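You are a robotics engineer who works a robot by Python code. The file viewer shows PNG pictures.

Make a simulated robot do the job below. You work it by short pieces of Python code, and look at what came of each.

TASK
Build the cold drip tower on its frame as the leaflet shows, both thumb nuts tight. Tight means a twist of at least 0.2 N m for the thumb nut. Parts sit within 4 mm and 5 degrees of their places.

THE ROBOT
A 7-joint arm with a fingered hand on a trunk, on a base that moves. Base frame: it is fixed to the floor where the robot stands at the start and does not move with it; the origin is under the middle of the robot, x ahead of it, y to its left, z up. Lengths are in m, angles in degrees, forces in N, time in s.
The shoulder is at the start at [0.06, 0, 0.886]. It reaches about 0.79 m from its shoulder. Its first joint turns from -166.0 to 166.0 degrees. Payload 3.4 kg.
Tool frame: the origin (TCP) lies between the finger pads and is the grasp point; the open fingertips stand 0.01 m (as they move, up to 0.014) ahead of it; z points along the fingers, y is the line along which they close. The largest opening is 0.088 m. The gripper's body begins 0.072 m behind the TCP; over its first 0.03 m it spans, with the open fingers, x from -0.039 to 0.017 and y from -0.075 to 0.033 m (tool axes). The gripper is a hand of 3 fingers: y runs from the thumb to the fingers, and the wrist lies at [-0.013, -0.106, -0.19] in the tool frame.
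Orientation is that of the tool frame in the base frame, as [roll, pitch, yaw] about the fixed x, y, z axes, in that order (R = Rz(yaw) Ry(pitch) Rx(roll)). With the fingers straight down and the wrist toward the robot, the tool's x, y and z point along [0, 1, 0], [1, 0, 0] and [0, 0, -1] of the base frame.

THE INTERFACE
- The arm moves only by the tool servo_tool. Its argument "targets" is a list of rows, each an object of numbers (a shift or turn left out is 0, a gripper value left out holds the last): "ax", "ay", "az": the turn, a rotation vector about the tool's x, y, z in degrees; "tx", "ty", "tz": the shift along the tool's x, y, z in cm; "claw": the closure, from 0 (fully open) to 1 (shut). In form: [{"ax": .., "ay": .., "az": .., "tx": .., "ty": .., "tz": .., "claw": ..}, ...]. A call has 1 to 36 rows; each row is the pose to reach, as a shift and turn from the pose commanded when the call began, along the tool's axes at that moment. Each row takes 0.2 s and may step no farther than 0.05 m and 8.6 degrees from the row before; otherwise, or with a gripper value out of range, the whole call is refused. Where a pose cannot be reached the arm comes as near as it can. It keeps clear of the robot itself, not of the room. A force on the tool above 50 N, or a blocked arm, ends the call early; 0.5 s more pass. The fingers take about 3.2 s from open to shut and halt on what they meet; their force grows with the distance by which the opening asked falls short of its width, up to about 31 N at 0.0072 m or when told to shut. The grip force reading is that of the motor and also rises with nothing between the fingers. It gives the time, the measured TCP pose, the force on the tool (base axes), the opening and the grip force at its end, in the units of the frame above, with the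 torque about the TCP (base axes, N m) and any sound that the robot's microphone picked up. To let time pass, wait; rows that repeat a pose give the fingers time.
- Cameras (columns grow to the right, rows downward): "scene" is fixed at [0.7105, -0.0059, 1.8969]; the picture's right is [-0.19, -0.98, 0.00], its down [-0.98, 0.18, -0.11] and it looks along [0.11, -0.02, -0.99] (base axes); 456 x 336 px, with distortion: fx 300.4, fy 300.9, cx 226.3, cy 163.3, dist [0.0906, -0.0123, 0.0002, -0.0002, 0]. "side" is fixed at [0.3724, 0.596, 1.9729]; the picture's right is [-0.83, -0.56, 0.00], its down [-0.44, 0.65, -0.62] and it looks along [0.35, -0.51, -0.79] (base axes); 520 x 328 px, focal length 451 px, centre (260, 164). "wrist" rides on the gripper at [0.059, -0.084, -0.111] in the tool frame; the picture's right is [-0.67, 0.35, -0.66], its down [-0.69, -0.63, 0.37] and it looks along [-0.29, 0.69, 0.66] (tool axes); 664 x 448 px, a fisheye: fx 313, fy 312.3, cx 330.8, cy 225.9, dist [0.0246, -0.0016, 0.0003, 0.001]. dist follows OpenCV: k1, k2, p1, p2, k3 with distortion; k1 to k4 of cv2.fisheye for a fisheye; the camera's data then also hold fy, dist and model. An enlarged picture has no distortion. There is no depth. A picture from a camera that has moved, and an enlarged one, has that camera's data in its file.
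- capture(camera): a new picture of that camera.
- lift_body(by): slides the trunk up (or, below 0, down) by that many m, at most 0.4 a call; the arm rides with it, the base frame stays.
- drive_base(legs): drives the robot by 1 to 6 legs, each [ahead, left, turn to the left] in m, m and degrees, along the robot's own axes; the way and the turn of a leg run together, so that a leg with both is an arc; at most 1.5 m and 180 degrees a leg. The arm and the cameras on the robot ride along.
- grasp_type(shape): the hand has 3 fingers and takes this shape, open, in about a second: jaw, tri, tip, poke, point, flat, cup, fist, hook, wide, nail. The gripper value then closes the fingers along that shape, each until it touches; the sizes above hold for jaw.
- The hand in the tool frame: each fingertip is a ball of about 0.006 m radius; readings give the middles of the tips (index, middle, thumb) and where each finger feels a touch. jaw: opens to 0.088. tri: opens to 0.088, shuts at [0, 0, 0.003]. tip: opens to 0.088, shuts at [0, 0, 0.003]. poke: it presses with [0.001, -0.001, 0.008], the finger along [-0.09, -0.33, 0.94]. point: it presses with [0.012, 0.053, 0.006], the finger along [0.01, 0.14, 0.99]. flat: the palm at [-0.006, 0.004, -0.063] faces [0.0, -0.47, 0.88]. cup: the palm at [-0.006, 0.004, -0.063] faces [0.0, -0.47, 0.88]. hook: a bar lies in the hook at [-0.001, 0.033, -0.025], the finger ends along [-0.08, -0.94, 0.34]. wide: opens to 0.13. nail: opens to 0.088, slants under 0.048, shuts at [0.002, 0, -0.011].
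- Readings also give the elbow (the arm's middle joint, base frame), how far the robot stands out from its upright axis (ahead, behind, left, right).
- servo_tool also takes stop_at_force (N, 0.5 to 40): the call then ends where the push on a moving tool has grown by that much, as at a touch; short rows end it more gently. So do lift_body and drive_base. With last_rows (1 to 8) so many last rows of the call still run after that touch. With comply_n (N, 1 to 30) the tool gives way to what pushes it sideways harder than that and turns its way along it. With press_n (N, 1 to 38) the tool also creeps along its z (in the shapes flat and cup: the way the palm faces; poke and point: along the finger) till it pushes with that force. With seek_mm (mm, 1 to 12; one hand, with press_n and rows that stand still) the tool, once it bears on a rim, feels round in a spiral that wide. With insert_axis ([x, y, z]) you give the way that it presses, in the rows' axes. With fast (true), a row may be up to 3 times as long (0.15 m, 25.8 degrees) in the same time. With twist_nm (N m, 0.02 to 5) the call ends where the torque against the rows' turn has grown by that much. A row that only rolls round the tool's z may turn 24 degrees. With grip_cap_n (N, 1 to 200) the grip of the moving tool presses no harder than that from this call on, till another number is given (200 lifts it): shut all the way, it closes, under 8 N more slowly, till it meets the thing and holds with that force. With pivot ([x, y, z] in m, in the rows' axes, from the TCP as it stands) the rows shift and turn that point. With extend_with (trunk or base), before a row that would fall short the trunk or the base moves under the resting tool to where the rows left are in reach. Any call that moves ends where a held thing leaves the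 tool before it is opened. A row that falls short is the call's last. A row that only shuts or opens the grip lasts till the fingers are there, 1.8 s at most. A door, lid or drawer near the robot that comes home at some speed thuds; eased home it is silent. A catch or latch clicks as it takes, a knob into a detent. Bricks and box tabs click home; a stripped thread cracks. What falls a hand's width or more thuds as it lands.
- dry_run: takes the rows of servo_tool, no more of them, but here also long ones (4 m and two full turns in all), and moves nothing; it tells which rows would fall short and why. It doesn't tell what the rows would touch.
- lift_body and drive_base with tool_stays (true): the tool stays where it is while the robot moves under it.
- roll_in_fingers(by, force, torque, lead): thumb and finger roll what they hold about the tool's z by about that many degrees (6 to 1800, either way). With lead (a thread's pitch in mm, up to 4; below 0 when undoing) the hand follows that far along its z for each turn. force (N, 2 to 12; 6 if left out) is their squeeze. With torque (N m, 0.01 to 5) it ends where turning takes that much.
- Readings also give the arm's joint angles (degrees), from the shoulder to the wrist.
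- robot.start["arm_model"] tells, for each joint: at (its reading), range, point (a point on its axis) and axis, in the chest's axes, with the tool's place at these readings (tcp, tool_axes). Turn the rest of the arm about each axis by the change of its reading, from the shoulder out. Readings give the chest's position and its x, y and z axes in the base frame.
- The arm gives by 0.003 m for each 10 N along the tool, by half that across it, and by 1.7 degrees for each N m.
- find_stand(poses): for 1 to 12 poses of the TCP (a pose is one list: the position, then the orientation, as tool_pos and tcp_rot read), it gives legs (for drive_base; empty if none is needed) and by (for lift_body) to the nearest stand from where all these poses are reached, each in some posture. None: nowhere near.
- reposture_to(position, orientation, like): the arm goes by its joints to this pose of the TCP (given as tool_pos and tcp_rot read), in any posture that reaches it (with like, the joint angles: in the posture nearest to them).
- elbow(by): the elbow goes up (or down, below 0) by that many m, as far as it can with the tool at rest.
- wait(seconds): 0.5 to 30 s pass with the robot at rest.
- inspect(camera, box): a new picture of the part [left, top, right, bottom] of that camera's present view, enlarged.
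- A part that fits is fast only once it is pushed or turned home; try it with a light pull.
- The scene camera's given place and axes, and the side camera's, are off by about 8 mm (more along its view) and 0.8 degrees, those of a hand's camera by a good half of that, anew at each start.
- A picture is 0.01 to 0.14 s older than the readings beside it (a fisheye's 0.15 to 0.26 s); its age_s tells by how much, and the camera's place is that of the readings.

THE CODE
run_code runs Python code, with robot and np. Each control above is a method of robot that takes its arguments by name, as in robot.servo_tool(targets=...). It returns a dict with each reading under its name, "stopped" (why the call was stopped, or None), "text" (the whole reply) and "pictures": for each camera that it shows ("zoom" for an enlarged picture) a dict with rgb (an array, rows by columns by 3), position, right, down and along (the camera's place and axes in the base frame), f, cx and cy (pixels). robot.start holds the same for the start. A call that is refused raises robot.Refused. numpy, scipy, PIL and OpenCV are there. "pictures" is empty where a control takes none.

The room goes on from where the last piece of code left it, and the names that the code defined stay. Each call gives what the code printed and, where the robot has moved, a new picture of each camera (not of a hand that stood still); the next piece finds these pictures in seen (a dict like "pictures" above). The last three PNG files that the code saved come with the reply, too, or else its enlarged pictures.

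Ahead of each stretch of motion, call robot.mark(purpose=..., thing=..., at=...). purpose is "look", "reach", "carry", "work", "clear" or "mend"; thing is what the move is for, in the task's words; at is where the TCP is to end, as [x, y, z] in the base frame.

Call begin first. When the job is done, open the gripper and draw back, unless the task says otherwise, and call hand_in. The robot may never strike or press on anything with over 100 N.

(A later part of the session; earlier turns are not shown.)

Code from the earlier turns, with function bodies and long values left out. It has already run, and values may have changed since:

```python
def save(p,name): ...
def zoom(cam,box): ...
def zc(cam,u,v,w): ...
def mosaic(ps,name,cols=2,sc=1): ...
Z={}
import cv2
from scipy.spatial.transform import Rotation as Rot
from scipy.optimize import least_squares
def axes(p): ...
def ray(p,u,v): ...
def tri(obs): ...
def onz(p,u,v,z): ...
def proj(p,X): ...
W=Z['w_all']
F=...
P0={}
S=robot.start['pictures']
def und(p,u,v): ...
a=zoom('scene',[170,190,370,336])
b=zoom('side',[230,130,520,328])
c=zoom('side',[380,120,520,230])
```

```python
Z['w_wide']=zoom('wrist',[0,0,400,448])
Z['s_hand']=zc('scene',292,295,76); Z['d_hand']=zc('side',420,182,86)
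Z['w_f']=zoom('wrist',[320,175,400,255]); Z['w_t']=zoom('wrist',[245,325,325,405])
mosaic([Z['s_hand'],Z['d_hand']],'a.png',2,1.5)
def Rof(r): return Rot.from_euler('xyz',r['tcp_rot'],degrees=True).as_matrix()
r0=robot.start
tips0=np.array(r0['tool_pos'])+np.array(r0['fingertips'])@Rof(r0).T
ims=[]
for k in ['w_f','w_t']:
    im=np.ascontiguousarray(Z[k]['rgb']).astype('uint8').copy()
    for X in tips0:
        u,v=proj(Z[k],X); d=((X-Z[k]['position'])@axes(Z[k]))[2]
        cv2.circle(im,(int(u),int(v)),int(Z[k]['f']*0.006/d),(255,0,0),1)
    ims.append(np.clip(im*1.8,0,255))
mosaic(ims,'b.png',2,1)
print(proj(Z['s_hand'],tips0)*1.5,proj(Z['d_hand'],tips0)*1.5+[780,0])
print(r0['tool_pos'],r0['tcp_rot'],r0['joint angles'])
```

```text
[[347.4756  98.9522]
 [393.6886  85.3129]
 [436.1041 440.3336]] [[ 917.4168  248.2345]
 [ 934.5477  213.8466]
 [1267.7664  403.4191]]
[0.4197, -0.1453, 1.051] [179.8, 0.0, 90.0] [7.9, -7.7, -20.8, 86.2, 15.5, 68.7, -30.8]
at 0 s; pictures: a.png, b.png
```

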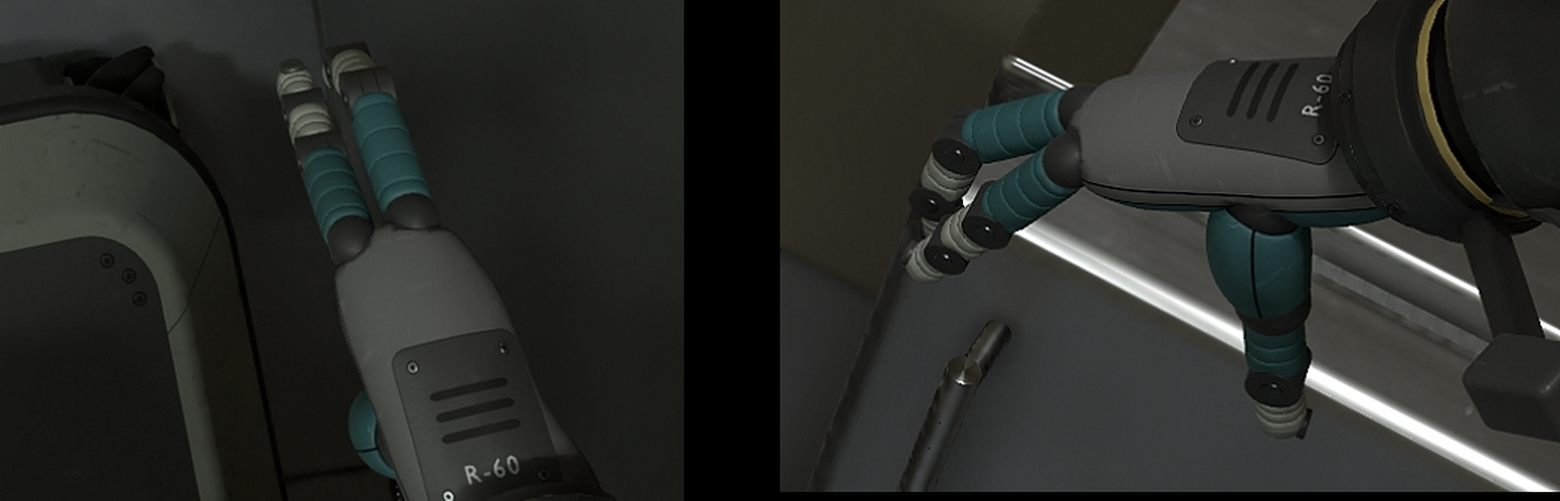

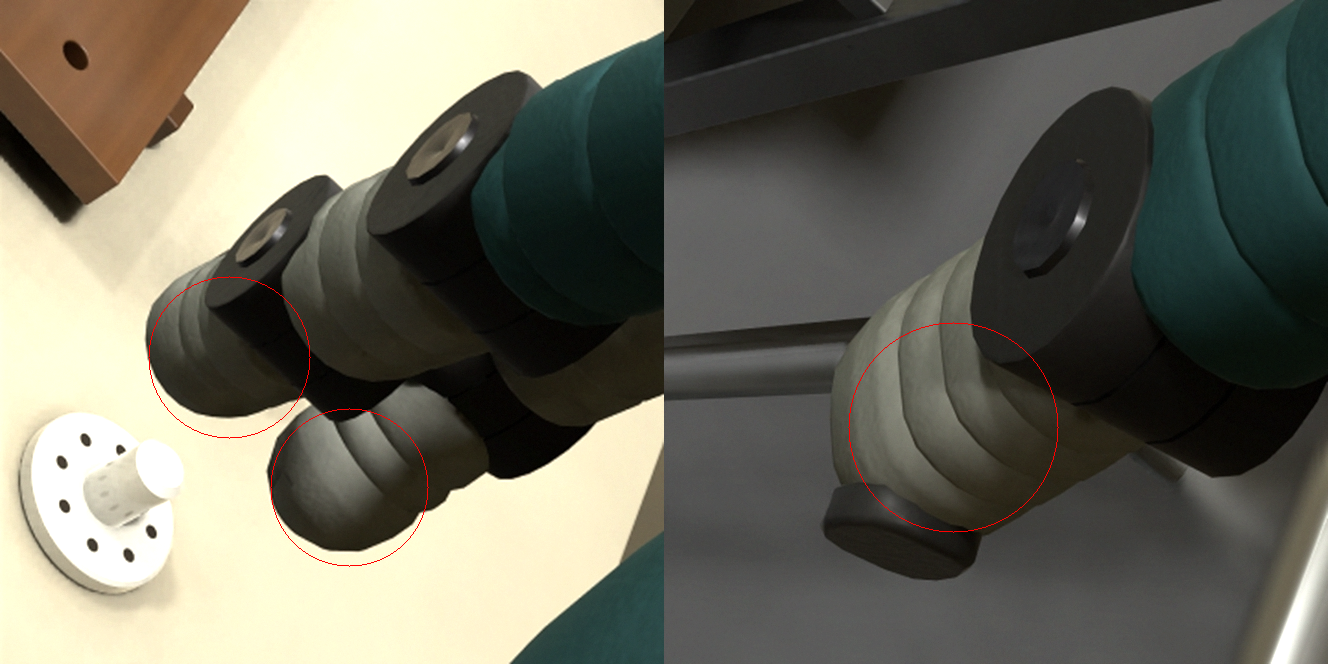

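```python
VIEW={'scene':('scene',np.array(S['scene']['position']),axes(S['scene'])),'side':('side',np.array(S['side']['position']),axes(S['side'])),'w0':('wrist',np.array(S['wrist']['position']),axes(S['wrist']))}
OBS={}   # (name,view)->(x,y,sigma)
KNOWN={} # name->(X,sigma)
PT={}
CAL={'scene':np.zeros(6),'side':np.zeros(6),'wrist':np.zeros(6)}
VD={}
SAMEZ=[]; SAMEXY=[]
def addobs(name,view,p,u,v,s=1.0): OBS[(name,view)]=((u-p['cx'])/p['f'],(v-p['cy'])/p['f'],s/p['f'])
def campose(view,cal=None,vd=None):
    cal=cal or CAL; vd=VD if vd is None else vd
    c,o,A=VIEW[view]; d=cal[c]+vd.get(view,0)
    return o+A@d[:3],A@Rot.from_rotvec(d[3:]).as_matrix()
def cp(p,view):
    o,A=campose(view); q=dict(p); q['position']=o;q['right'],q['down'],q['along']=A.T; q['view']=view; return q
def BA(verbose=True):
    from collections import Counter
    cnt=Counter(n for n,v in OBS)
    names=[n for n in cnt if cnt[n]>1 or n in KNOWN]
    for n in names:
        if n not in PT:
            if n in KNOWN: PT[n]=np.array(KNOWN[n][0]); continue
            A=np.zeros((3,3));b=np.zeros(3)
            for (m,v),(x,y,s) in OBS.items():
                if m==n:
                    o,R=campose(v);d=R@[x,y,1];d/=np.linalg.norm(d);P=np.eye(3)-np.outer(d,d);A+=P;b+=P@o
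            PT[n]=np.linalg.lstsq(A,b,rcond=None)[0]
    ni={n:i for i,n in enumerate(names)}
    keys=[k for k in OBS if k[0] in ni]
    views=sorted(set(k[1] for k in keys)); wv=[v for v in views if VIEW[v][0]=='wrist']
    vi=np.array([views.index(k[1]) for k in keys]); pi=np.array([ni[k[0]] for k in keys]); ob=np.array([OBS[k] for k in keys])
    cams=['scene','side','wrist']
    x0=np.concatenate([CAL[c] for c in cams]+[VD.get(v,np.zeros(6)) for v in wv]+[PT[n] for n in names])
    def unpack(x):
        cal={c:x[6*i:6*i+6] for i,c in enumerate(cams)}; vd={v:x[18+6*i:24+6*i] for i,v in enumerate(wv)}
        return cal,vd,x[18+6*len(wv):].reshape(-1,3)
    def res(x):
        cal,vd,X=unpack(x)
        ps=[campose(v,cal,vd) for v in views]; O=np.array([p[0] for p in ps]);A=np.array([p[1] for p in ps])
        c=np.einsum('ni,nij->nj',X[pi]-O[vi],A[vi])
        e=((c[:,:2]/c[:,2:]-ob[:,:2])/ob[:,2:]).ravel()
        r=[e/(1+(e/3)**2)**0.25]
        for cn in cams:
            k=0.6 if cn=='wrist' else 1
            r.append(cal[cn]/(k*np.array([.006,.006,.010,.009,.009,.009])))
        for v in wv: r.append(vd[v]/np.array([.0003]*3+[.0012]*3))
        for n,(Y,s) in KNOWN.items():
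            if n in ni: r.append((X[ni[n]]-Y)/s)
        for g,s in SAMEZ:
            z=np.array([X[ni[n],2] for n in g if n in ni])
            if len(z)>1: r.append((z-z.mean())/s)
        for g,s in SAMEXY:
            z=np.array([X[ni[n],:2] for n in g if n in ni])
            if len(z)>1: r.append(((z-z.mean(0))/s).ravel())
        return np.concatenate(r)
    sol=least_squares(res,x0,x_scale=0.001,method='lm')
    cal,vd,X=unpack(sol.x); CAL.update(cal);VD.update(vd)
    C=np.sqrt(np.diag(np.linalg.pinv(sol.jac.T@sol.jac))); SD=C[18+6*len(wv):].reshape(-1,3)
    for n in names: PT[n]=X[ni[n]].copy()
    e=sol.fun[:2*len(keys)].reshape(-1,2)
    print('rms',np.sqrt((e**2).mean()).round(2),'bad',[(k,np.round(q,1).tolist()) for k,q in zip(keys,e) if np.abs(q).max()>2.5])
    if verbose:
        for c in cams: print(c,(CAL[c][:3]*1000).round(1),np.degrees(CAL[c][3:]).round(2))
        for n in names:
            if verbose is True or n in verbose: print(n,PT[n],(SD[ni[n]]*1000).round(1))
for k,o in F.items():
    for p,u,v in o:
        view='scene' if p['position'][0]>0.7 else ('side' if p['position'][1]>0.5 else 'w0')
        addobs(k,view,p,u,v,2.0 if k in('car','bask','blue','tube') else (0.6 if view=='w0' else 1))
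addobs('tipL','w0',Z['w_wide'],463/1.5,84/1.5,1);addobs('tipR','w0',Z['w_wide'],536.5/1.5,206.5/1.5,1)
addobs('i0','w0',Z['w_f'],226,337,6);addobs('m0','w0',Z['w_f'],346,473,6)
KNOWN['i0']=(tips0[0],0.0005);KNOWN['m0']=(tips0[1],0.0005);KNOWN['t0']=(tips0[2],0.0005)
addobs('i0','side',Z['d_hand'],(927-780)/1.5,260/1.5,3);addobs('t0','side',Z['d_hand'],(1280-780)/1.5,415/1.5,3)
for n,a,b in [('sc1',(413,368),(1196,121)),('sc2',(503,348),(1232,63)),('sc3',(449,496),(1318,139))]:
    addobs(n,'scene',Z['s_hand'],a[0]/1.5,a[1]/1.5,1);addobs(n,'side',Z['d_hand'],(b[0]-780)/1.5,b[1]/1.5,1)
SAMEZ[:]=[(['lb_far','lb_mid','lb_near','db_far','db_mid','db_near'],0.0002),(['dotL','dotR'],0.0001),(['tipL','tipR'],0.0001),(['nutA','nutB'],0.0002),(['shL','shR'],0.0001),(['stL','stR'],0.0001)]
SAMEXY[:]=[(['tipL','shL','stL'],0.0001),(['tipR','shR','stR'],0.0001)]
addobs('stL','scene',Z['s_base'],117,160,1.5);addobs('stR','scene',Z['s_base'],347.5,128.5,1.5)
addobs('stL','side',Z['d_base'],173,128,1.5);addobs('stR','side',Z['d_top'],868-520,195,1.5)
addobs('ring','scene',Z['s_base'],264,164,1);addobs('ring','side',Z['d_base'],266,145,1)
BA()
```

```text
rms 0.34 bad []
scene [ 4.5  1.7 -9.8] [ 0.12  0.61 -0.02]
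side [ 1.1 -0.1  2.5] [ 0.27 -0.13  0.35]
wrist [1.6 1.1 1. ] [-0.05 -0.4   0.06]
dotL [0.8071 0.2407 0.7979] [3.2 2.8 3.2]
dotR [0.7982 0.0474 0.7979] [3.  2.1 3.2]
tipL [0.8511 0.217  1.1298] [3.1 2.7 2.1]
tipR [0.844  0.0665 1.1298] [3.  2.1 2.1]
lb_far [ 0.9497 -0.1055  0.8012] [3.9 2.3 3.1]
lb_mid [ 0.8744 -0.1019  0.8012] [3.4 2.  3.1]
lb_near [ 0.7988 -0.0984  0.8012] [3.  1.8 3.1]
db_far [ 0.9453 -0.1959  0.8012] [4.  2.4 3.1]
db_mid [ 0.87   -0.1924  0.8012] [3.5 2.2 3.1]
db_near [ 0.7948 -0.189   0.8012] [3.  2.  3.1]
nutA [0.9746 0.0037 0.797 ] [4.1 2.4 3.3]
nutB [ 0.7954 -0.2671  0.797 ] [3.1 2.4 3.3]
disc [ 0.7158 -0.2582  0.8018] [2.6 2.1 3.1]
lid [0.7134 0.1808 0.8044] [2.6 2.3 2.9]
car [ 0.7007 -0.0002  0.8915] [2.4 1.8 2.8]
bask [0.9719 0.0949 0.8541] [4.2 2.7 4.3]
blue [1.0998 0.1429 0.9414] [5.  3.2 3.9]
tube [1.1785 0.1106 0.9176] [5.6 3.3 4.2]
i0 [ 0.4688 -0.1403  1.0498] [0.5 0.4 0.4]
m0 [ 0.4696 -0.1549  1.0487] [0.5 0.4 0.5]
t0 [ 0.3691 -0.1458  1.0494] [0.5 0.5 0.5]
sc1 [ 0.4195 -0.1412  1.1474] [1.  2.  2.4]
sc2 [ 0.419  -0.1662  1.1453] [1.  2.1 2.4]
sc3 [ 0.3915 -0.1416  1.1598] [1.  2.  2.4]
stL [0.8512 0.217  0.9337] [3.1 2.7 2.9]
stR [0.844  0.0665 0.9337] [3.  2.1 2.9]
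ring [0.8478 0.1416 0.8015] [3.3 2.5 3.6]
at 0 s; pictures: none, as the robot has not moved
```

```python
CUR={'scene':('scene',S['scene']),'side':('side',S['side']),'wrist':('w0',S['wrist'])}
def look(cam,X,size):
    view,p=CUR[cam]; q=cp(p,view); u,v=proj(q,np.array(X,float)); d=np.linalg.norm(np.array(X)-q['position'])
    w=max(p['f']*size/d,12); H,Wd=p['rgb'].shape[:2]; h=w*({'scene':336/456,'side':328/520,'wrist':1}[cam])
    w=min(w,Wd);h=min(h,H)
    l=np.clip(u-w/2,0,Wd-w);t=np.clip(v-h/2,0,H-h)
    return cp(zoom(cam,[l,t,l+w,t+h]),view)
from scipy.ndimage import map_coordinates, gaussian_filter
def circ(X,r,th,R=np.eye(3)): return np.array(X)+r*(np.c_[np.cos(th),np.sin(th),0*th]@R.T)
def fitc(p,X,r,win=0.002,arc=(0,360),fixr=False,sign=0,R=np.eye(3),it=3,sg=1.0):
    im=gaussian_filter(np.asarray(p['rgb'],float),(sg,sg,0)); X=np.array(X,float)
    arcs=arc if isinstance(arc,list) else [arc]
    th=np.radians(np.concatenate([np.arange(a,b,4.) for a,b in arcs]))
    d=np.linalg.norm(X-p['position']); wp=max(win*p['f']/d,2.5)
    for k in range(it):
        uv=proj(p,circ(X,r,th,R)); t=proj(p,circ(X,r,th+0.01,R))-uv; n=np.c_[t[:,1],-t[:,0]]; n/=np.linalg.norm(n,axis=1)[:,None]
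        n*=np.sign(((uv-proj(p,X))*n).sum(1))[:,None]
        s=np.arange(-wp,wp+.01,0.25); pts=uv[:,None]+s[None,:,None]*n[:,None]
        pr=np.stack([map_coordinates(im[...,c],[pts[...,1],pts[...,0]],order=3,mode='nearest',prefilter=False) for c in range(3)],-1)
        G=np.gradient(pr,axis=1); g=np.linalg.norm(G,axis=2) if sign==0 else sign*G.sum(2)
        j=g.argmax(1); E=pts[np.arange(len(th)),j]; ok=(j>0)&(j<len(s)-1)
        def f(x): return (((proj(p,circ(X+R@[x[0],x[1],0],r+(0 if fixr else x[2]),th,R))-E)*n).sum(1))[ok]
        if ok.sum()<5: break
        so=least_squares(f,np.zeros(3),x_scale=1e-3,loss='soft_l1',f_scale=1.0)
        so=least_squares(f,so.x,x_scale=1e-3,loss='cauchy',f_scale=0.7)
        X=X+R@[so.x[0],so.x[1],0]; r=r+(0 if fixr else so.x[2]); wp=max(wp*0.55,2.5)
    q=(np.abs(so.fun)<1.2).sum()/len(th)
    p.setdefault('ov',[]).append(circ(X,r,np.radians(np.arange(0,360,12.)),R))
    return X,r,round(q,2)
def draw(p,gain=1,size=None):
    im=np.clip(np.asarray(p['rgb'],float)*gain,0,255).astype('uint8').copy()
    for P in p.get('ov',[]):
        for u,v in np.atleast_2d(proj(p,P)):
            if abs(u)<5000 and abs(v)<5000: cv2.circle(im,(int(round(u*8)),int(round(v*8))),8,(255,0,0),-1,cv2.LINE_AA,3)
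    if size: im=cv2.resize(im,(size,int(size*im.shape[0]/im.shape[1])),interpolation=cv2.INTER_AREA)
    return im
def obsc(name,p,X,s=0.7): addobs(name,p['view'],p,*proj(p,X),s)
RAD={'dotL':.004,'dotR':.004,'lb_far':.0065,'lb_near':.0065,'lb_mid':.0125,'db_far':.004,'db_near':.004,'db_mid':.0125,'nutA':.0033,'nutB':.0033}
ims=[]
for n in RAD:
    for cam in ['scene','side','wrist']:
        if cam=='wrist' and n in('dotR','nutB'): continue
        p=look(cam,PT[n],0.10 if cam!='wrist' else 0.12)
        X,r,q=fitc(p,PT[n],RAD[n],0.0015,sg=1.5)
        print(n,cam,((X-PT[n])*1000).round(1),round(r*1000,2),q)
        if q>0.6: obsc(n,p,X,1.0)
        u,v=proj(p,X).astype(int); im=draw(p,1.3); ims.append(im[max(v-90,0):v+90,max(u-90,0):u+90])
mosaic(ims,'a.png',7)
```

```text
dotL scene [-0.2 -0.3  0. ] 4.07 1.0
dotL side [-0.3 -0.1  0. ] 4.07 1.0
dotL wrist [0.2 0.5 0. ] 4.03 1.0
dotR scene [-0.4 -0.   0. ] 4.07 1.0
dotR side [-0.4  0.1  0. ] 4.05 1.0
lb_far scene [-0.1 -0.2  0. ] 6.29 1.0
lb_far side [-0.3  0.3  0. ] 6.27 1.0
lb_far wrist [-1.2  0.1  0. ] 6.17 1.0
lb_near scene [ 0.3 -0.1  0. ] 6.3 1.0
lb_near side [0.  0.2 0. ] 6.26 1.0
lb_near wrist [-0.2  0.2  0. ] 6.22 1.0
lb_mid scene [-0.  -0.3  0. ] 12.61 1.0
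lb_mid side [-0.3  0.2  0. ] 12.58 1.0
lb_mid wrist [-0.7  0.   0. ] 12.51 0.98
db_far scene [ 0.1 -0.2  0. ] 3.94 0.93
db_far side [-0.1  0.2  0. ] 3.85 1.0
db_far wrist [-1.   0.1  0. ] 3.72 1.0
db_near scene [-0.  0.  0.] 3.98 0.88
db_near side [-0.2  0.4  0. ] 3.88 1.0
db_near wrist [-0.4  0.3  0. ] 3.79 1.0
db_mid scene [-0.  -0.4  0. ] 12.55 0.73
db_mid side [-0.   0.3  0. ] 12.53 0.89
db_mid wrist [-0.5  0.2  0. ] 12.5 0.99
nutA scene [ 0.1 -0.1  0. ] 3.33 1.0
nutA side [-0.   0.2  0. ] 3.35 1.0
nutA wrist [-0.6  0.2  0. ] 3.25 1.0
nutB scene [ 0.  -0.1  0. ] 3.33 1.0
nutB side [0.  0.1 0. ] 3.35 1.0
at 0 s; pictures: a.png
```

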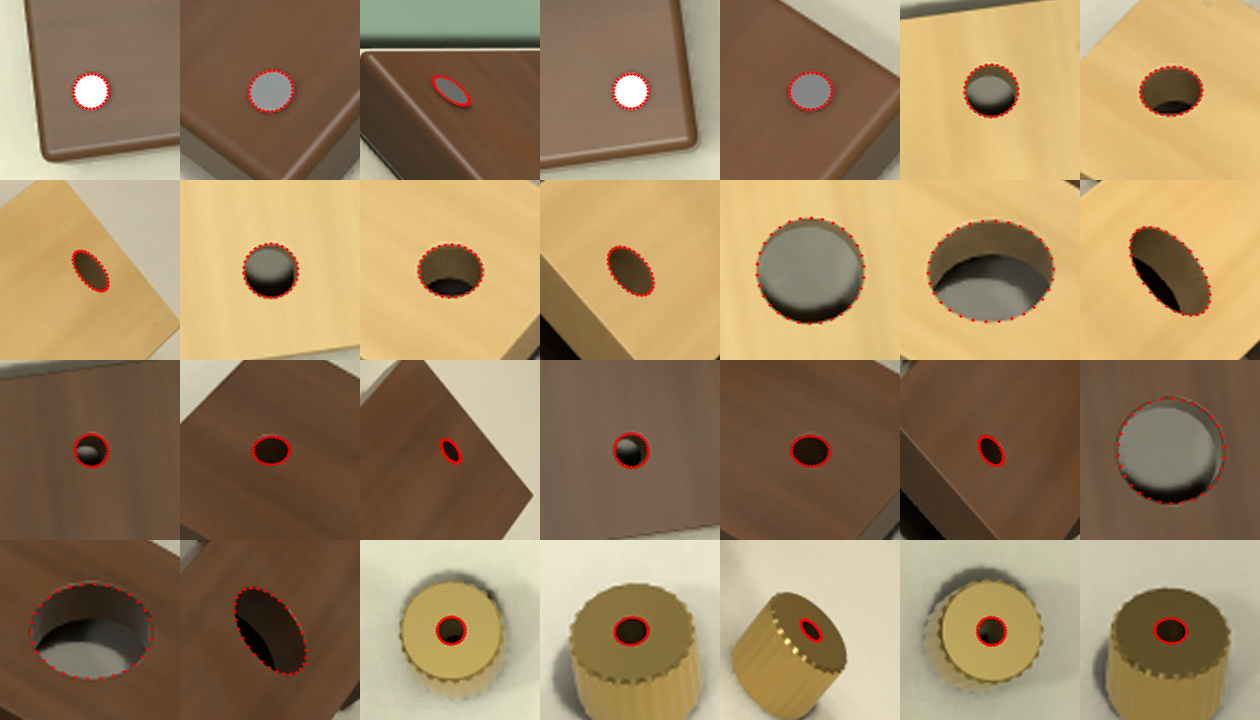

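```python
BA(False)
ims=[];LK={}
for n,sz in [('tipL',.07),('tipR',.07),('car',.16),('bask',.14)]:
    for cam in ['scene','side','wrist']:
        X=PT[n]-[0,0,sz/5]
        if cam=='wrist' and 'tip' in n: continue
        p=look(cam,X,sz*(1.4 if cam=='side' else 1));LK[n,cam]=p; p['ov']=[PT[n]]; ims.append(draw(p,1.2,456 if cam=='wrist' else None))
mosaic(ims[:4],'a.png',2);mosaic(ims[4:],'b.png',3)
ims=[]
for n,sz in [('blue',.16),('tube',.16)]:
    for cam in ['scene','side','wrist']:
        p=look(cam,PT[n]-[0,0,sz/4],sz*(1.4 if cam=='side' else 1));LK[n,cam]=p
        X,r,q=fitc(p,PT[n],0.029,0.003);print(n,cam,X,r,q)
        ims.append(draw(p,1.3,456 if cam=='wrist' else None))
mosaic(ims,'c.png',3)
```

```text
rms 0.33 bad []
blue scene [1.099  0.1431 0.943 ] 0.029680955300883556 0.99
blue side [1.0996 0.1423 0.943 ] 0.029685811101671136 0.91
blue wrist [1.1015 0.1437 0.943 ] 0.029723071883885392 0.4
tube scene [1.1774 0.1106 0.9193] 0.027384155809535935 0.54
tube side [1.1805 0.1083 0.9193] 0.02876217506409161 0.98
tube wrist [1.1827 0.1115 0.9193] 0.028771109740793513 0.4
at 0 s; pictures: a.png, b.png, c.png
```

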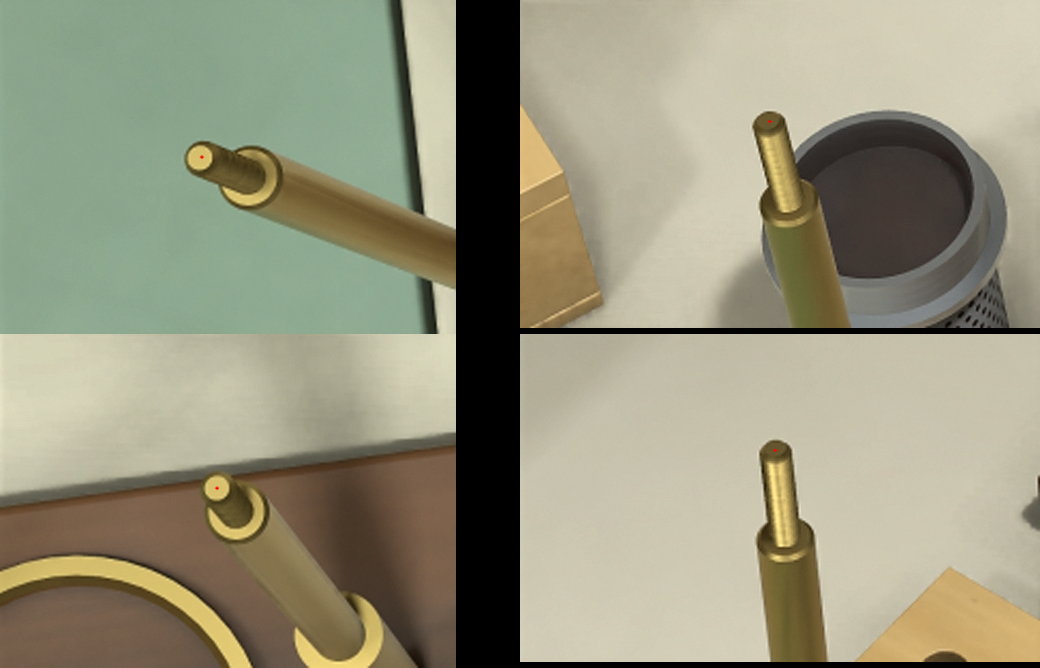

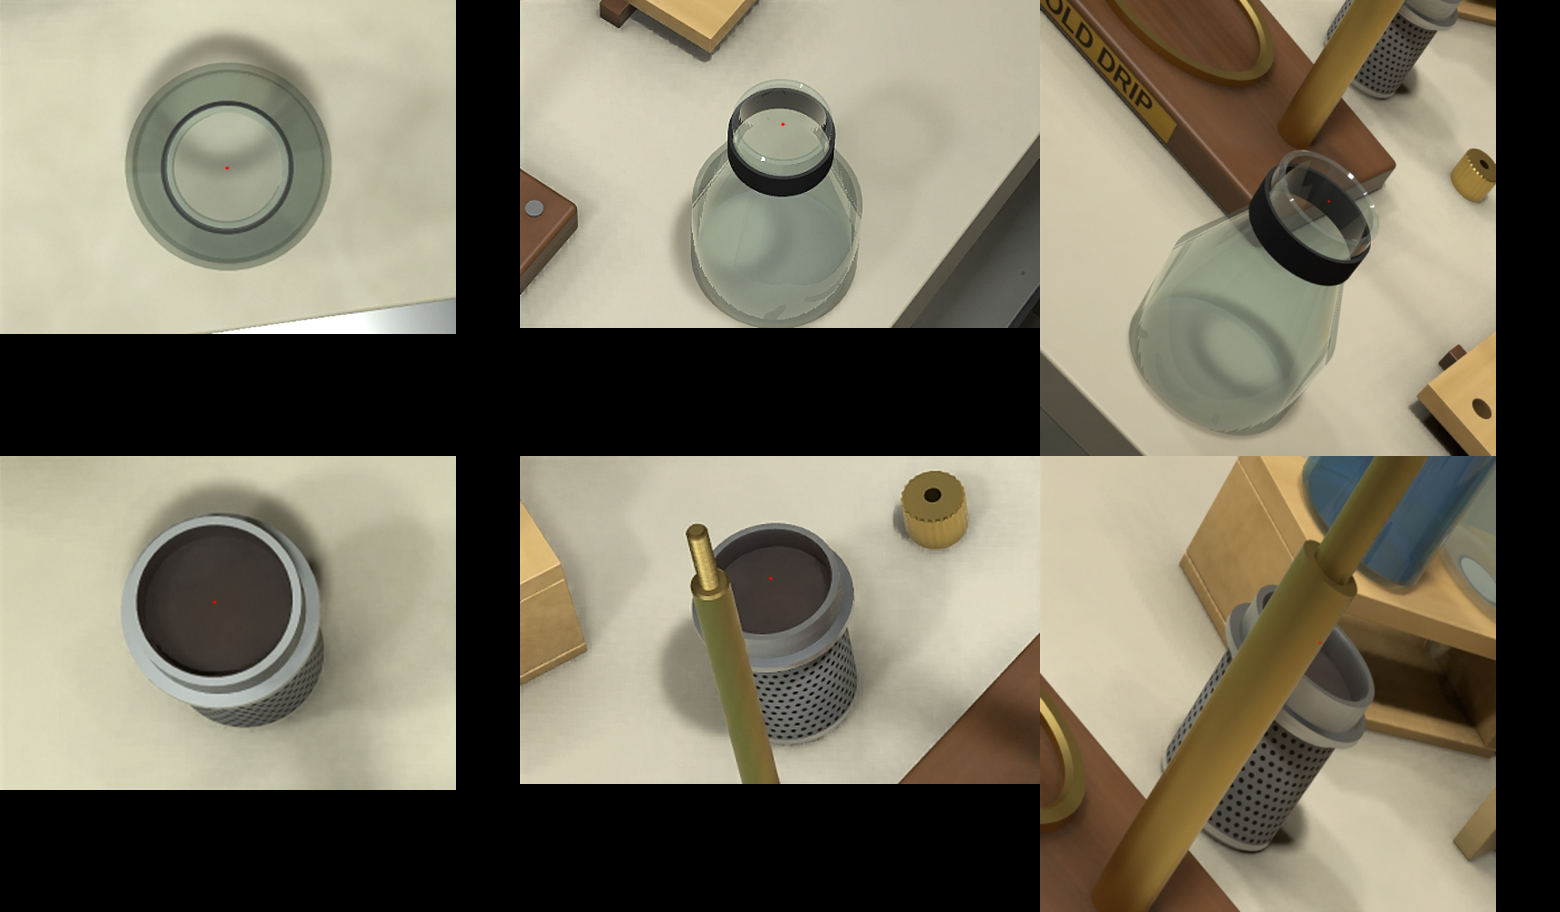

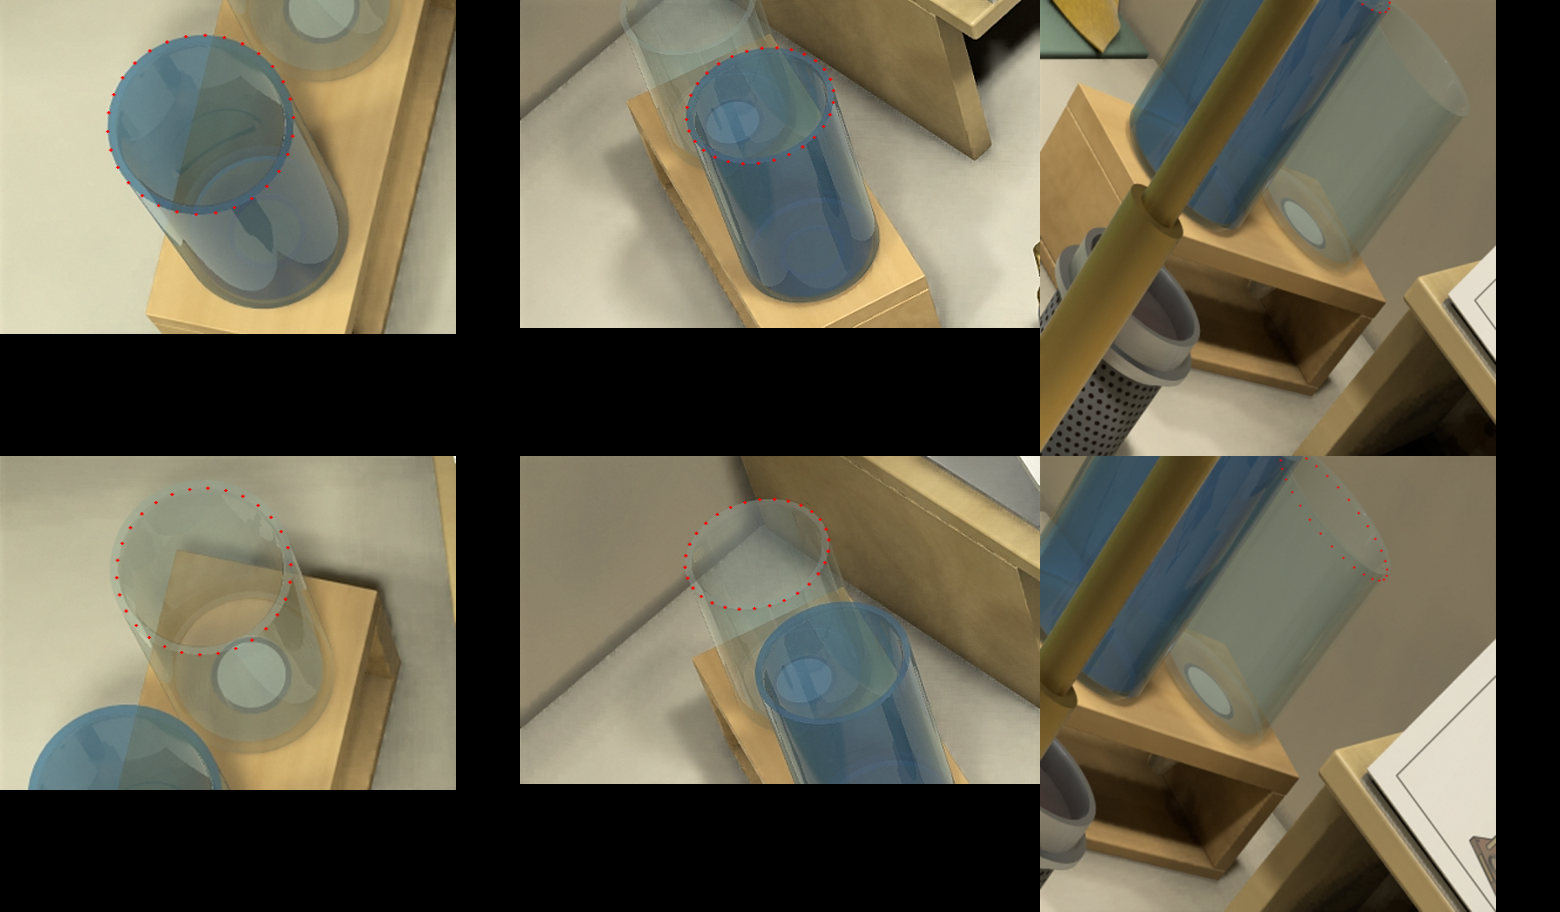

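```python
k=664/456
def ao(n,key,pts,s=1.0):
    for cam,(u,v) in zip(['scene','side','wrist'],pts):
        p=LK[key,cam]; addobs(n,p['view'],p,u,v,s)
ao('tipL','tipL',[(200,158),(250,123)]);ao('shL','tipL',[(249,177),(269,200)],1.5)
ao('tipR','tipR',[(217,154),(255.5,117)]);ao('shR','tipR',[(236,178),(264.5,204)],1.5)
ao('tube','tube',[(201,111),(237,98)],1.5);ao('filt','tube',[(254,219),(284,224),(169*k,235*k)],1.2)
ao('bask','bask',[(215,144),(252,127)],1.5)
ao('car','car',[(227.5,167.5),(262,122),(287*k,199*k)],1.5)
for cam in ['scene','side']:
    p=LK['blue',cam];X,r,q=fitc(p,PT['blue'],0.0297,0.002);obsc('blue',p,X,1)
SAMEXY.append((['tube','filt'],0.0002))
for cam in ['scene','side','wrist']:
    p=look(cam,PT['ring'],.16);X,r,q=fitc(p,PT['ring'],0.045,0.0015,sign=-1);print(cam,X,r,q);LK['ring',cam]=p
    X,r,q=fitc(p,PT['ring'],0.0405,0.0015,sign=1);print(cam,X,r,q)
BA()
def T(o): return tri(o)
print('rackFR',T([(LK['tube','scene'],377,135),(LK['tube','side'],847-520,587-456),(LK['tube','wrist'],258*k,320*k)]))
Sr=cp(Z['s_rack'],'scene');Dr=cp(Z['d_rack'],'side');Wa=cp(Z['w_all'],'w0');Ww=cp(Z['w_wide'],'w0')
print('rackNL',T([(Sr,1051-912,284),(Dr,257,598-328),(Wa,796/2,278/2)]))
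print('stand corner',T([(Sr,1281-912,193),(Dr,377,391-328),(Wa,1037/2,413/2)]))
print('stand foot',T([(Sr,1297-912,220),(Dr,377,474-328),(Wa,938/2,555/2)]))
Sd=cp(S['side'],'side');Sc=cp(S['scene'],'scene')
print('leaf top L',T([(Sd,118,73),(Ww,596/1.5,248/1.5)]),'top R',T([(Sd,218,2),(Ww,673/1.5,385/1.5)]))
print('table FL',T([(Sc,*und(Sc,146.5,227)),(Sd,241,319),(Ww,258/1.5,304/1.5)]))
print('leg L foot',onz(Ww,279/1.5,492/1.5,0),onz(Ww,266/1.5,485/1.5,0),'leg R foot',onz(Ww,402/1.5,589/1.5,0),onz(cp(b,'side'),(1083-780)/1.5,334/1.5,0))
print('shelf wall',T([(Sd,144,24),(Ww,726/1.5,82/1.5)]))
print('fridge top',T([(cp(a,'scene'),545/1.5,170/1.5),(cp(b,'side'),(1268-780)/1.5,100/1.5)]),'handle',T([(cp(a,'scene'),498/1.5,212/1.5),(cp(Z['d_hand'],'side'),(963-780)/1.5,372/1.5)]))
print('base corners',[onz(Ww,u/1.5,v/1.5,0.1) for u,v in [(115,610),(267,684)]])
ims=[draw(LK['ring',c],1.3,456 if c=='wrist' else None) for c in ['scene','side','wrist']]
for n in ['lid','disc']:
    for cam in ['scene','side','wrist']:
        p=look(cam,PT[n]-[0,0,.015],.11*(1.3 if cam=='side' else 1));LK[n,cam]=p;p['ov']=[PT[n]];ims.append(draw(p,1.3 if n=='lid' else 1,456 if cam=='wrist' else None))
mosaic(ims,'a.png',3)
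mosaic([draw(zoom('wrist',[60,60,360,380]),2.2)],'b.png',1,1.3)
```

```text
scene [0.8474 0.142  0.803 ] 0.045253716175313055 1.0
scene [0.8474 0.142  0.803 ] 0.04062775830162751 1.0
side [0.8475 0.1418 0.803 ] 0.0452667099809275 1.0
side [0.8475 0.1417 0.803 ] 0.04069048660643689 0.83
wrist [0.8477 0.1422 0.803 ] 0.04522904606840963 0.78
wrist [0.8463 0.1421 0.803 ] 0.039721751524379165 0.4
rms 0.4 bad []
scene [ 4.1  2.1 -9.9] [ 0.12  0.61 -0.02]
side [0.7 0.2 2.8] [ 0.29 -0.11  0.38]
wrist [1.5 1.3 0.9] [ 0.03 -0.35  0.08]
dotL [0.8065 0.2406 0.7994] [2.9 2.7 2.4]
dotR [0.7974 0.0479 0.7994] [2.7 1.8 2.4]
tipL [0.8505 0.2174 1.1306] [3.  2.6 1.4]
tipR [0.8434 0.0669 1.1306] [2.8 2.  1.4]
lb_far [ 0.9491 -0.1052  0.802 ] [3.6 2.  2.4]
lb_mid [ 0.8739 -0.1016  0.802 ] [3.1 1.7 2.3]
lb_near [ 0.7986 -0.0981  0.8021] [2.7 1.5 2.3]
db_far [ 0.9449 -0.1955  0.802 ] [3.6 2.  2.4]
db_mid [ 0.8696 -0.1921  0.8021] [3.1 1.8 2.3]
db_near [ 0.7943 -0.1884  0.8021] [2.7 1.5 2.3]
nutA [0.9741 0.0041 0.7982] [3.7 2.2 2.4]
nutB [ 0.795  -0.2664  0.7982] [2.8 1.8 2.4]
disc [ 0.7155 -0.2576  0.803 ] [2.3 1.6 2.4]
lid [0.7132 0.1808 0.8053] [2.4 2.2 2.4]
car [0.7003 0.0004 0.8929] [2.1 1.4 1.8]
bask [0.9722 0.095  0.8517] [3.7 2.5 2.5]
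blue [1.0981 0.143  0.9445] [4.4 3.  2. ]
tube [1.1764 0.1106 0.9235] [5.  3.1 2.2]
i0 [ 0.4688 -0.1403  1.0498] [0.5 0.4 0.4]
m0 [ 0.4696 -0.1549  1.0487] [0.5 0.4 0.4]
t0 [ 0.3691 -0.1458  1.0494] [0.5 0.5 0.5]
sc1 [ 0.4194 -0.1406  1.1481] [0.9 1.3 1.7]
sc2 [ 0.419  -0.1656  1.1459] [0.9 1.3 1.7]
sc3 [ 0.3914 -0.1409  1.1604] [0.9 1.3 1.7]
stL [0.8505 0.2174 0.9353] [3.  2.7 2.3]
stR [0.8434 0.0669 0.9353] [2.8 2.  2.3]
ring [0.8473 0.1418 0.8031] [3.1 2.4 3. ]
shL [0.8506 0.2174 1.1049] [3.  2.7 1.4]
shR [0.8434 0.0669 1.1049] [2.8 2.  1.4]
filt [1.1764 0.1104 0.838 ] [5.  3.1 2.5]
rackFR (array([1.1972, 0.0636, 0.8385]), [np.float64(0.8), np.float64(0.8), np.float64(0.6)])
rackNL (array([1.0759, 0.1889, 0.8366]), [np.float64(0.9), np.float64(2.6), np.float64(2.0)])
stand corner (array([1.0836, 0.0393, 0.8987]), [np.float64(0.6), np.float64(0.8), np.float64(0.8)])
stand foot (array([1.109 , 0.0381, 0.7806]), [np.float64(0.1), np.float64(0.3), np.float64(0.3)])
leaf top L (array([1.2311, 0.0166, 1.1644]), [np.float64(2.3), np.float64(2.3)]) top R (array([ 1.2077, -0.4011,  1.1664]), [np.float64(1.0), np.float64(1.0)])
table FL (array([0.654 , 0.2808, 0.7794]), [np.float64(3.2), np.float64(2.2), np.float64(1.5)])
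Traceback (most recent call last):
  File "code10", line 27, in <module>
    print('leg L foot',onz(Ww,279/1.5,492/1.5,0),onz(Ww,266/1.5,485/1.5,0),'leg R foot',onz(Ww,402/1.5,589/1.5,0),onz(cp(b,'side'),(1083-780)/1.5,334/1.5,0))
                                                                                                                      ~~^^^^^^^^^^
  File "code7", line 15, in cp
    o,A=campose(view); q=dict(p); q['position']=o;q['right'],q['down'],q['along']=A.T; q['view']=view; return q
                         ~~~~^^^
TypeError: cannot convert dictionary update sequence element #0 to a sequence
at 0 s; pictures: 090_zoom.png, 091_zoom.png, 092_zoom.png
```

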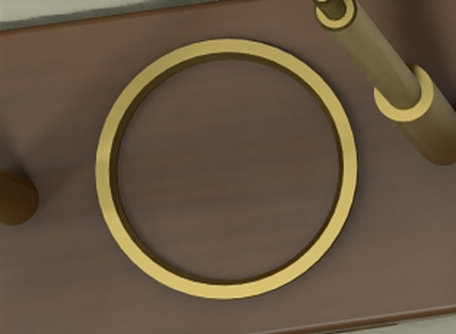

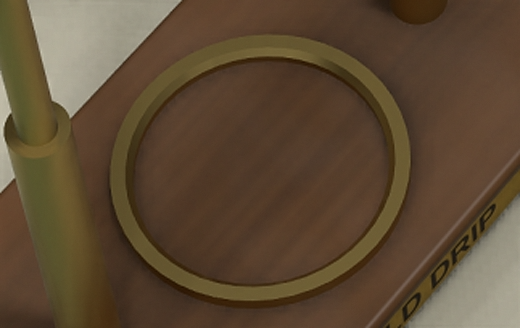

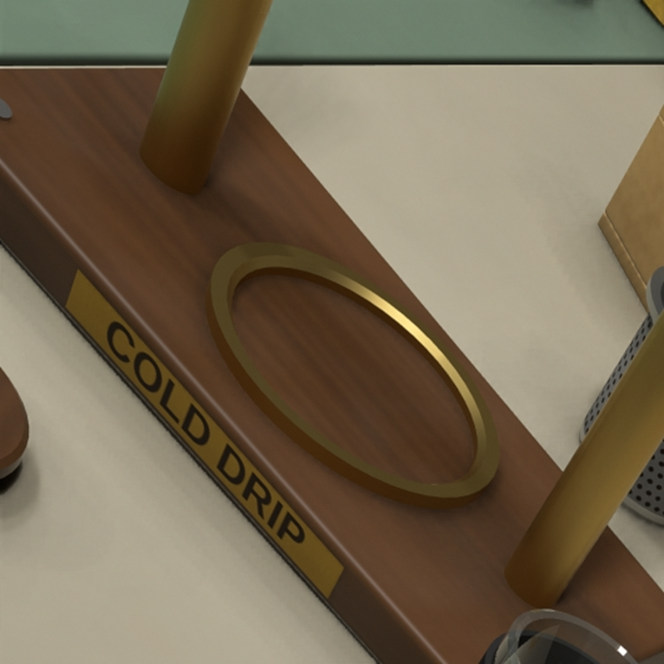

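```python
pa=cp(zoom('scene',[170,190,370,336]),'scene');pb=cp(zoom('side',[230,130,520,328]),'side')
print('leg L foot',onz(Ww,279/1.5,492/1.5,0),onz(Ww,266/1.5,485/1.5,0),'leg R foot',onz(Ww,402/1.5,589/1.5,0),onz(pb,(1083-780)/1.5,334/1.5,0))
print('shelf wall',T([(Sd,144,24),(Ww,726/1.5,82/1.5)]))
print('fridge top',T([(pa,545/1.5,170/1.5),(pb,(1268-780)/1.5,100/1.5)]),'handle',T([(pa,498/1.5,212/1.5),(cp(Z['d_hand'],'side'),(963-780)/1.5,372/1.5)]))
print('base corners',[onz(Ww,u/1.5,v/1.5,0.1) for u,v in [(115,610),(267,684)]])
ims=[]
for n in ['lid','disc']:
    for cam in ['scene','side','wrist']:
        p=look(cam,PT[n]-[0,0,.015],.11*(1.3 if cam=='side' else 1));LK[n,cam]=p;p['ov']=[PT[n]];ims.append(draw(p,1.3 if n=='lid' else 1,456 if cam=='wrist' else None))
mosaic(ims,'a.png',3)
pw=cp(zoom('wrist',[60,60,360,380]),'w0')
e0=np.array([0.654,0.2808,0]);ey=np.array([-0.047,-0.999,0]);ex=np.array([0.999,-0.047,0])
pw['ov']=[np.array([e0+ey*s+[0,0,z] for s in np.linspace(0,.68,15)]) for z in (0,0.78)]+[np.array([e0+ey*s+[0,0,z] for z in np.arange(0,.8,.1)]) for s in (0,.68)]
mosaic([draw(pw,2.2)],'b.png',1,1.5)
```

```text
leg L foot [0.6816 0.2519 0.    ] [ 0.6741  0.2976 -0.    ] leg R foot [ 0.6613 -0.3808  0.    ] [ 0.6439 -0.3681  0.    ]
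shelf wall (array([1.0774, 0.0137, 1.3765]), [np.float64(3.6), np.float64(3.6)])
fridge top (array([ 0.4963, -0.3408,  0.8654]), [np.float64(14.1), np.float64(14.1)]) handle (array([ 0.4655, -0.2937,  0.8104]), [np.float64(1.1), np.float64(1.1)])
base corners [array([0.2303, 0.1879, 0.1   ]), array([ 0.2301, -0.1944,  0.1   ])]
at 0 s; pictures: a.png, b.png
```

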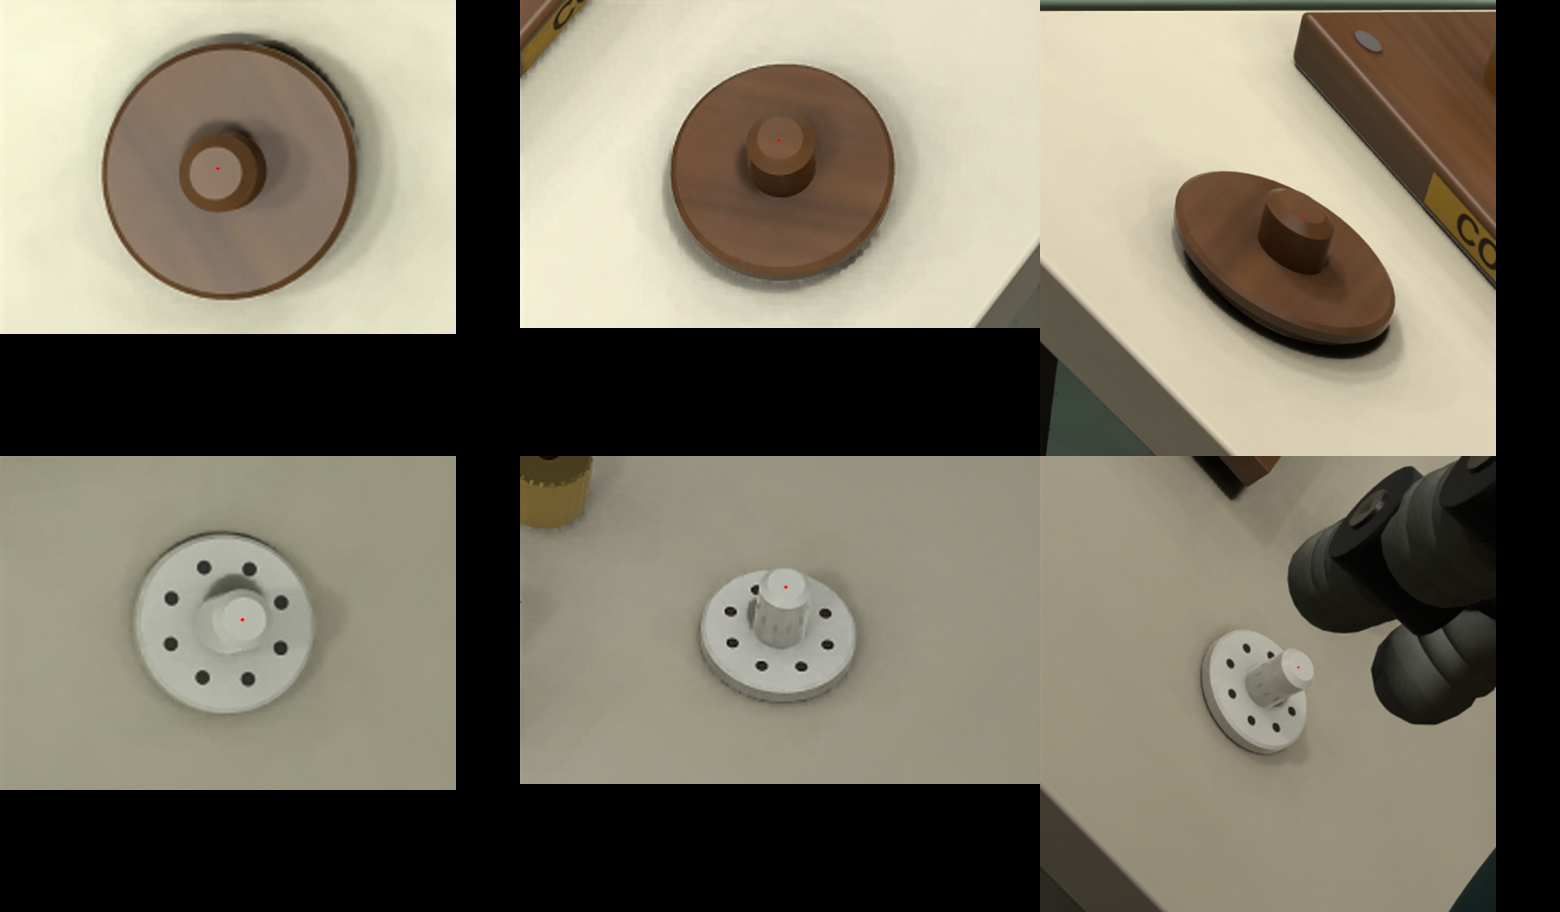

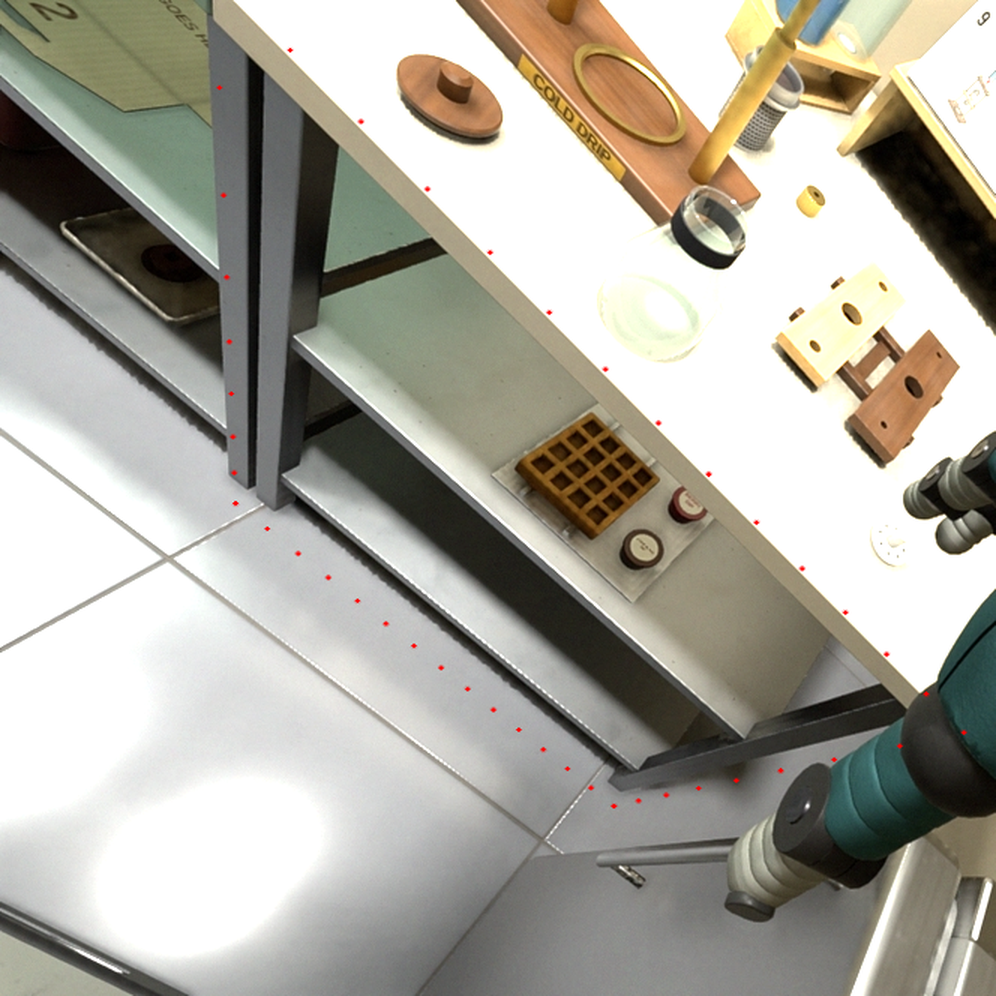

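```python
ao('lid','lid',[(215,173),(260,137),(263*k,213*k)],1.2)
AM=robot.start['arm_model']; Q0=np.array(AM['at']); JP=np.array(AM['point']); JA=np.array(AM['axis']); JA/=np.linalg.norm(JA,axis=1)[:,None]; QR=np.array(AM['range'])
TCP0=np.array(AM['tcp']); RT0=np.array(AM['tool_axes']).T
def rv(a,t):
    K=np.array([[0,-a[2],a[1]],[a[2],0,-a[0]],[-a[1],a[0],0]]);return np.eye(3)+np.sin(t)*K+(1-np.cos(t))*K@K
def fk(q,cpos,cR=np.eye(3)):
    R=np.array(cR);t=np.array(cpos,float);P=[];A=[]
    for i in range(7):
        P.append(R@JP[i]+t);A.append(R@JA[i])
        Ri=rv(JA[i],np.radians(q[i]-Q0[i])); t=t+R@(JP[i]-Ri@JP[i]);R=R@Ri
    return R@TCP0+t,R@RT0,np.array(P),np.array(A)
for q4 in [2,10,20,30,40,50,60,120,147]:
    q=Q0.copy();q[3]=q4;_,_,P,A=fk(q,[0,0,0]);print(q4,np.linalg.norm(P[5]-P[1]).round(4),end='; ')
print()
r=robot.dry_run(targets=[{'ty':10,'tx':10}]);print(r)
# hand points
Sh=cp(Z['s_hand'],'scene');Dh=cp(Z['d_hand'],'side');R0=Rof(r0);p0=np.array(r0['tool_pos'])
for n,a_,b_ in [('iMCP',(350,238),(1063,160)),('mMCP',(410,213),(1078,108)),('iPIP',(315,150),(990,225)),('mPIP',(368,92),(955,150))]:
    X,e=tri([(Sh,a_[0]/1.5,a_[1]/1.5),(Dh,(b_[0]-780)/1.5,b_[1]/1.5)]);print(n,(X-p0)@R0,e)
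def onplane(p,u,v,X,n):
    o,d=ray(p,u,v);return o+d*((X-o)@n)/(d@n)
for n,b_ in [('tIP',(1275,383)),('tMCP',(1275,315)),('tbulge',(1257,250))]:
    print(n,(onplane(Dh,(b_[0]-780)/1.5,b_[1]/1.5,p0,R0[:,0])-p0)@R0)
def handcaps(w=0.088):
    h=w/2+0.006; s=(0.05-h)
    C=[((0.005,h,0.002),(0.006,h+0.006,-0.016),0.007),((0.006,h+.006,-0.016),(0.006,0.047-s*.15,-0.040),0.009),((0.006,0.047-s*.15,-0.04),(0.004,0.022,-0.066),0.0095),
       ((-0.0095,h,0.002),(-0.011,h+0.008,-0.018),0.007),((-0.011,h+.008,-0.018),(-0.012,0.056-s*.15,-0.044),0.009),((-0.012,0.056-s*.15,-0.044),(-0.013,0.025,-0.072),0.0095),
       ((0,-h,0.002),(0,-h-.002-s*.1,-0.016),0.007),((0,-h-.002-s*.1,-0.016),(0,-0.05+s*.4,-0.04),0.0095),((0,-0.05+s*.3,-0.055),(0,-0.045,-0.075),0.016),
       ((-0.003,0.01,-0.08),(-0.003,-0.04,-0.11),0.02),((-0.019,0.01,-0.08),(-0.019,-0.04,-0.11),0.02),
       ((-0.013,-0.064,-0.134),(-0.013,-0.106,-0.19),0.042),((0.062,-0.09,-0.118),(0.062,-0.09,-0.1181),0.022),((0.06,-0.09,-0.12),(0,-0.06,-0.13),0.01)]
    return C
HN=['i1','i2','i3','m1','m2','m3','t1','t2','t3','palm1','palm2','flange','cam','camarm']
def caps2sph(C,n=6):
    s=np.linspace(0,1,n)[:,None]
    return np.vstack([np.array(a)*(1-s)+np.array(b)*s for a,b,r in C]),np.repeat([c[2] for c in C],n)
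def armcaps(P,A):
    return [(P[5]-A[5]*0.025,P[5]+A[5]*0.025,0.042),(P[5],P[4],0.043),(P[4],P[3],0.05),(P[3]-A[3]*0.03,P[3]+A[3]*0.03,0.055),(P[3],P[1],0.055)]
def drawsph(p,X,r,gain=1.6):
    im=draw(p,gain)
    for x,rr in zip(X,r):
        u,v=proj(p,x);d=((x-p['position'])@axes(p))[2];cv2.circle(im,(int(u),int(v)),int(p['f']*rr/d),(255,255,0),1)
    return im
X,rr=caps2sph(handcaps(),2);X=p0+X@R0.T
_,_,P,A=fk(r0['joint angles'],r0['chest position']);X2,r2=caps2sph(armcaps(P,A),3)
pc=cp(zoom('side',[380,120,520,230]),'side')
mosaic([drawsph(pc,np.vstack([X,X2]),np.r_[rr,r2]),drawsph(Sh,X,rr)],'a.png',2,1.5)
```

```text
2 0.5721; 10 0.5748; 20 0.5743; 30 0.5694; 40 0.5603; 50 0.5469; 60 0.5294; 120 0.3476; 147 0.233; 
{'stopped': None, 'text': 'every row is in reach\nfingertips at the last pose, as now bent (base frame): [[0.57, -0.04, 1.05], [0.571, -0.054, 1.049], [0.471, -0.045, 1.051]]', 'every row is in reach': '', 'fingertips at the last pose, as now bent (base frame)': [[0.57, -0.04, 1.05], [0.571, -0.054, 1.049], [0.471, -0.045, 1.051]], 'pictures': {}}
iMCP [ 0.0094  0.0256 -0.0672] [np.float64(0.2), np.float64(0.2)]
mMCP [-0.0082  0.0291 -0.068 ] [np.float64(0.1), np.float64(0.1)]
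iPIP [ 0.0074  0.0374 -0.027 ] [np.float64(0.6), np.float64(0.6)]
mPIP [-0.0093  0.0534 -0.031 ] [np.float64(1.5), np.float64(1.5)]
tIP [ 0.     -0.0457 -0.0103]
tMCP [ 0.     -0.0378 -0.0357]
tbulge [ 0.     -0.0266 -0.0563]
at 0 s; pictures: scene, wrist, side, a.png
```

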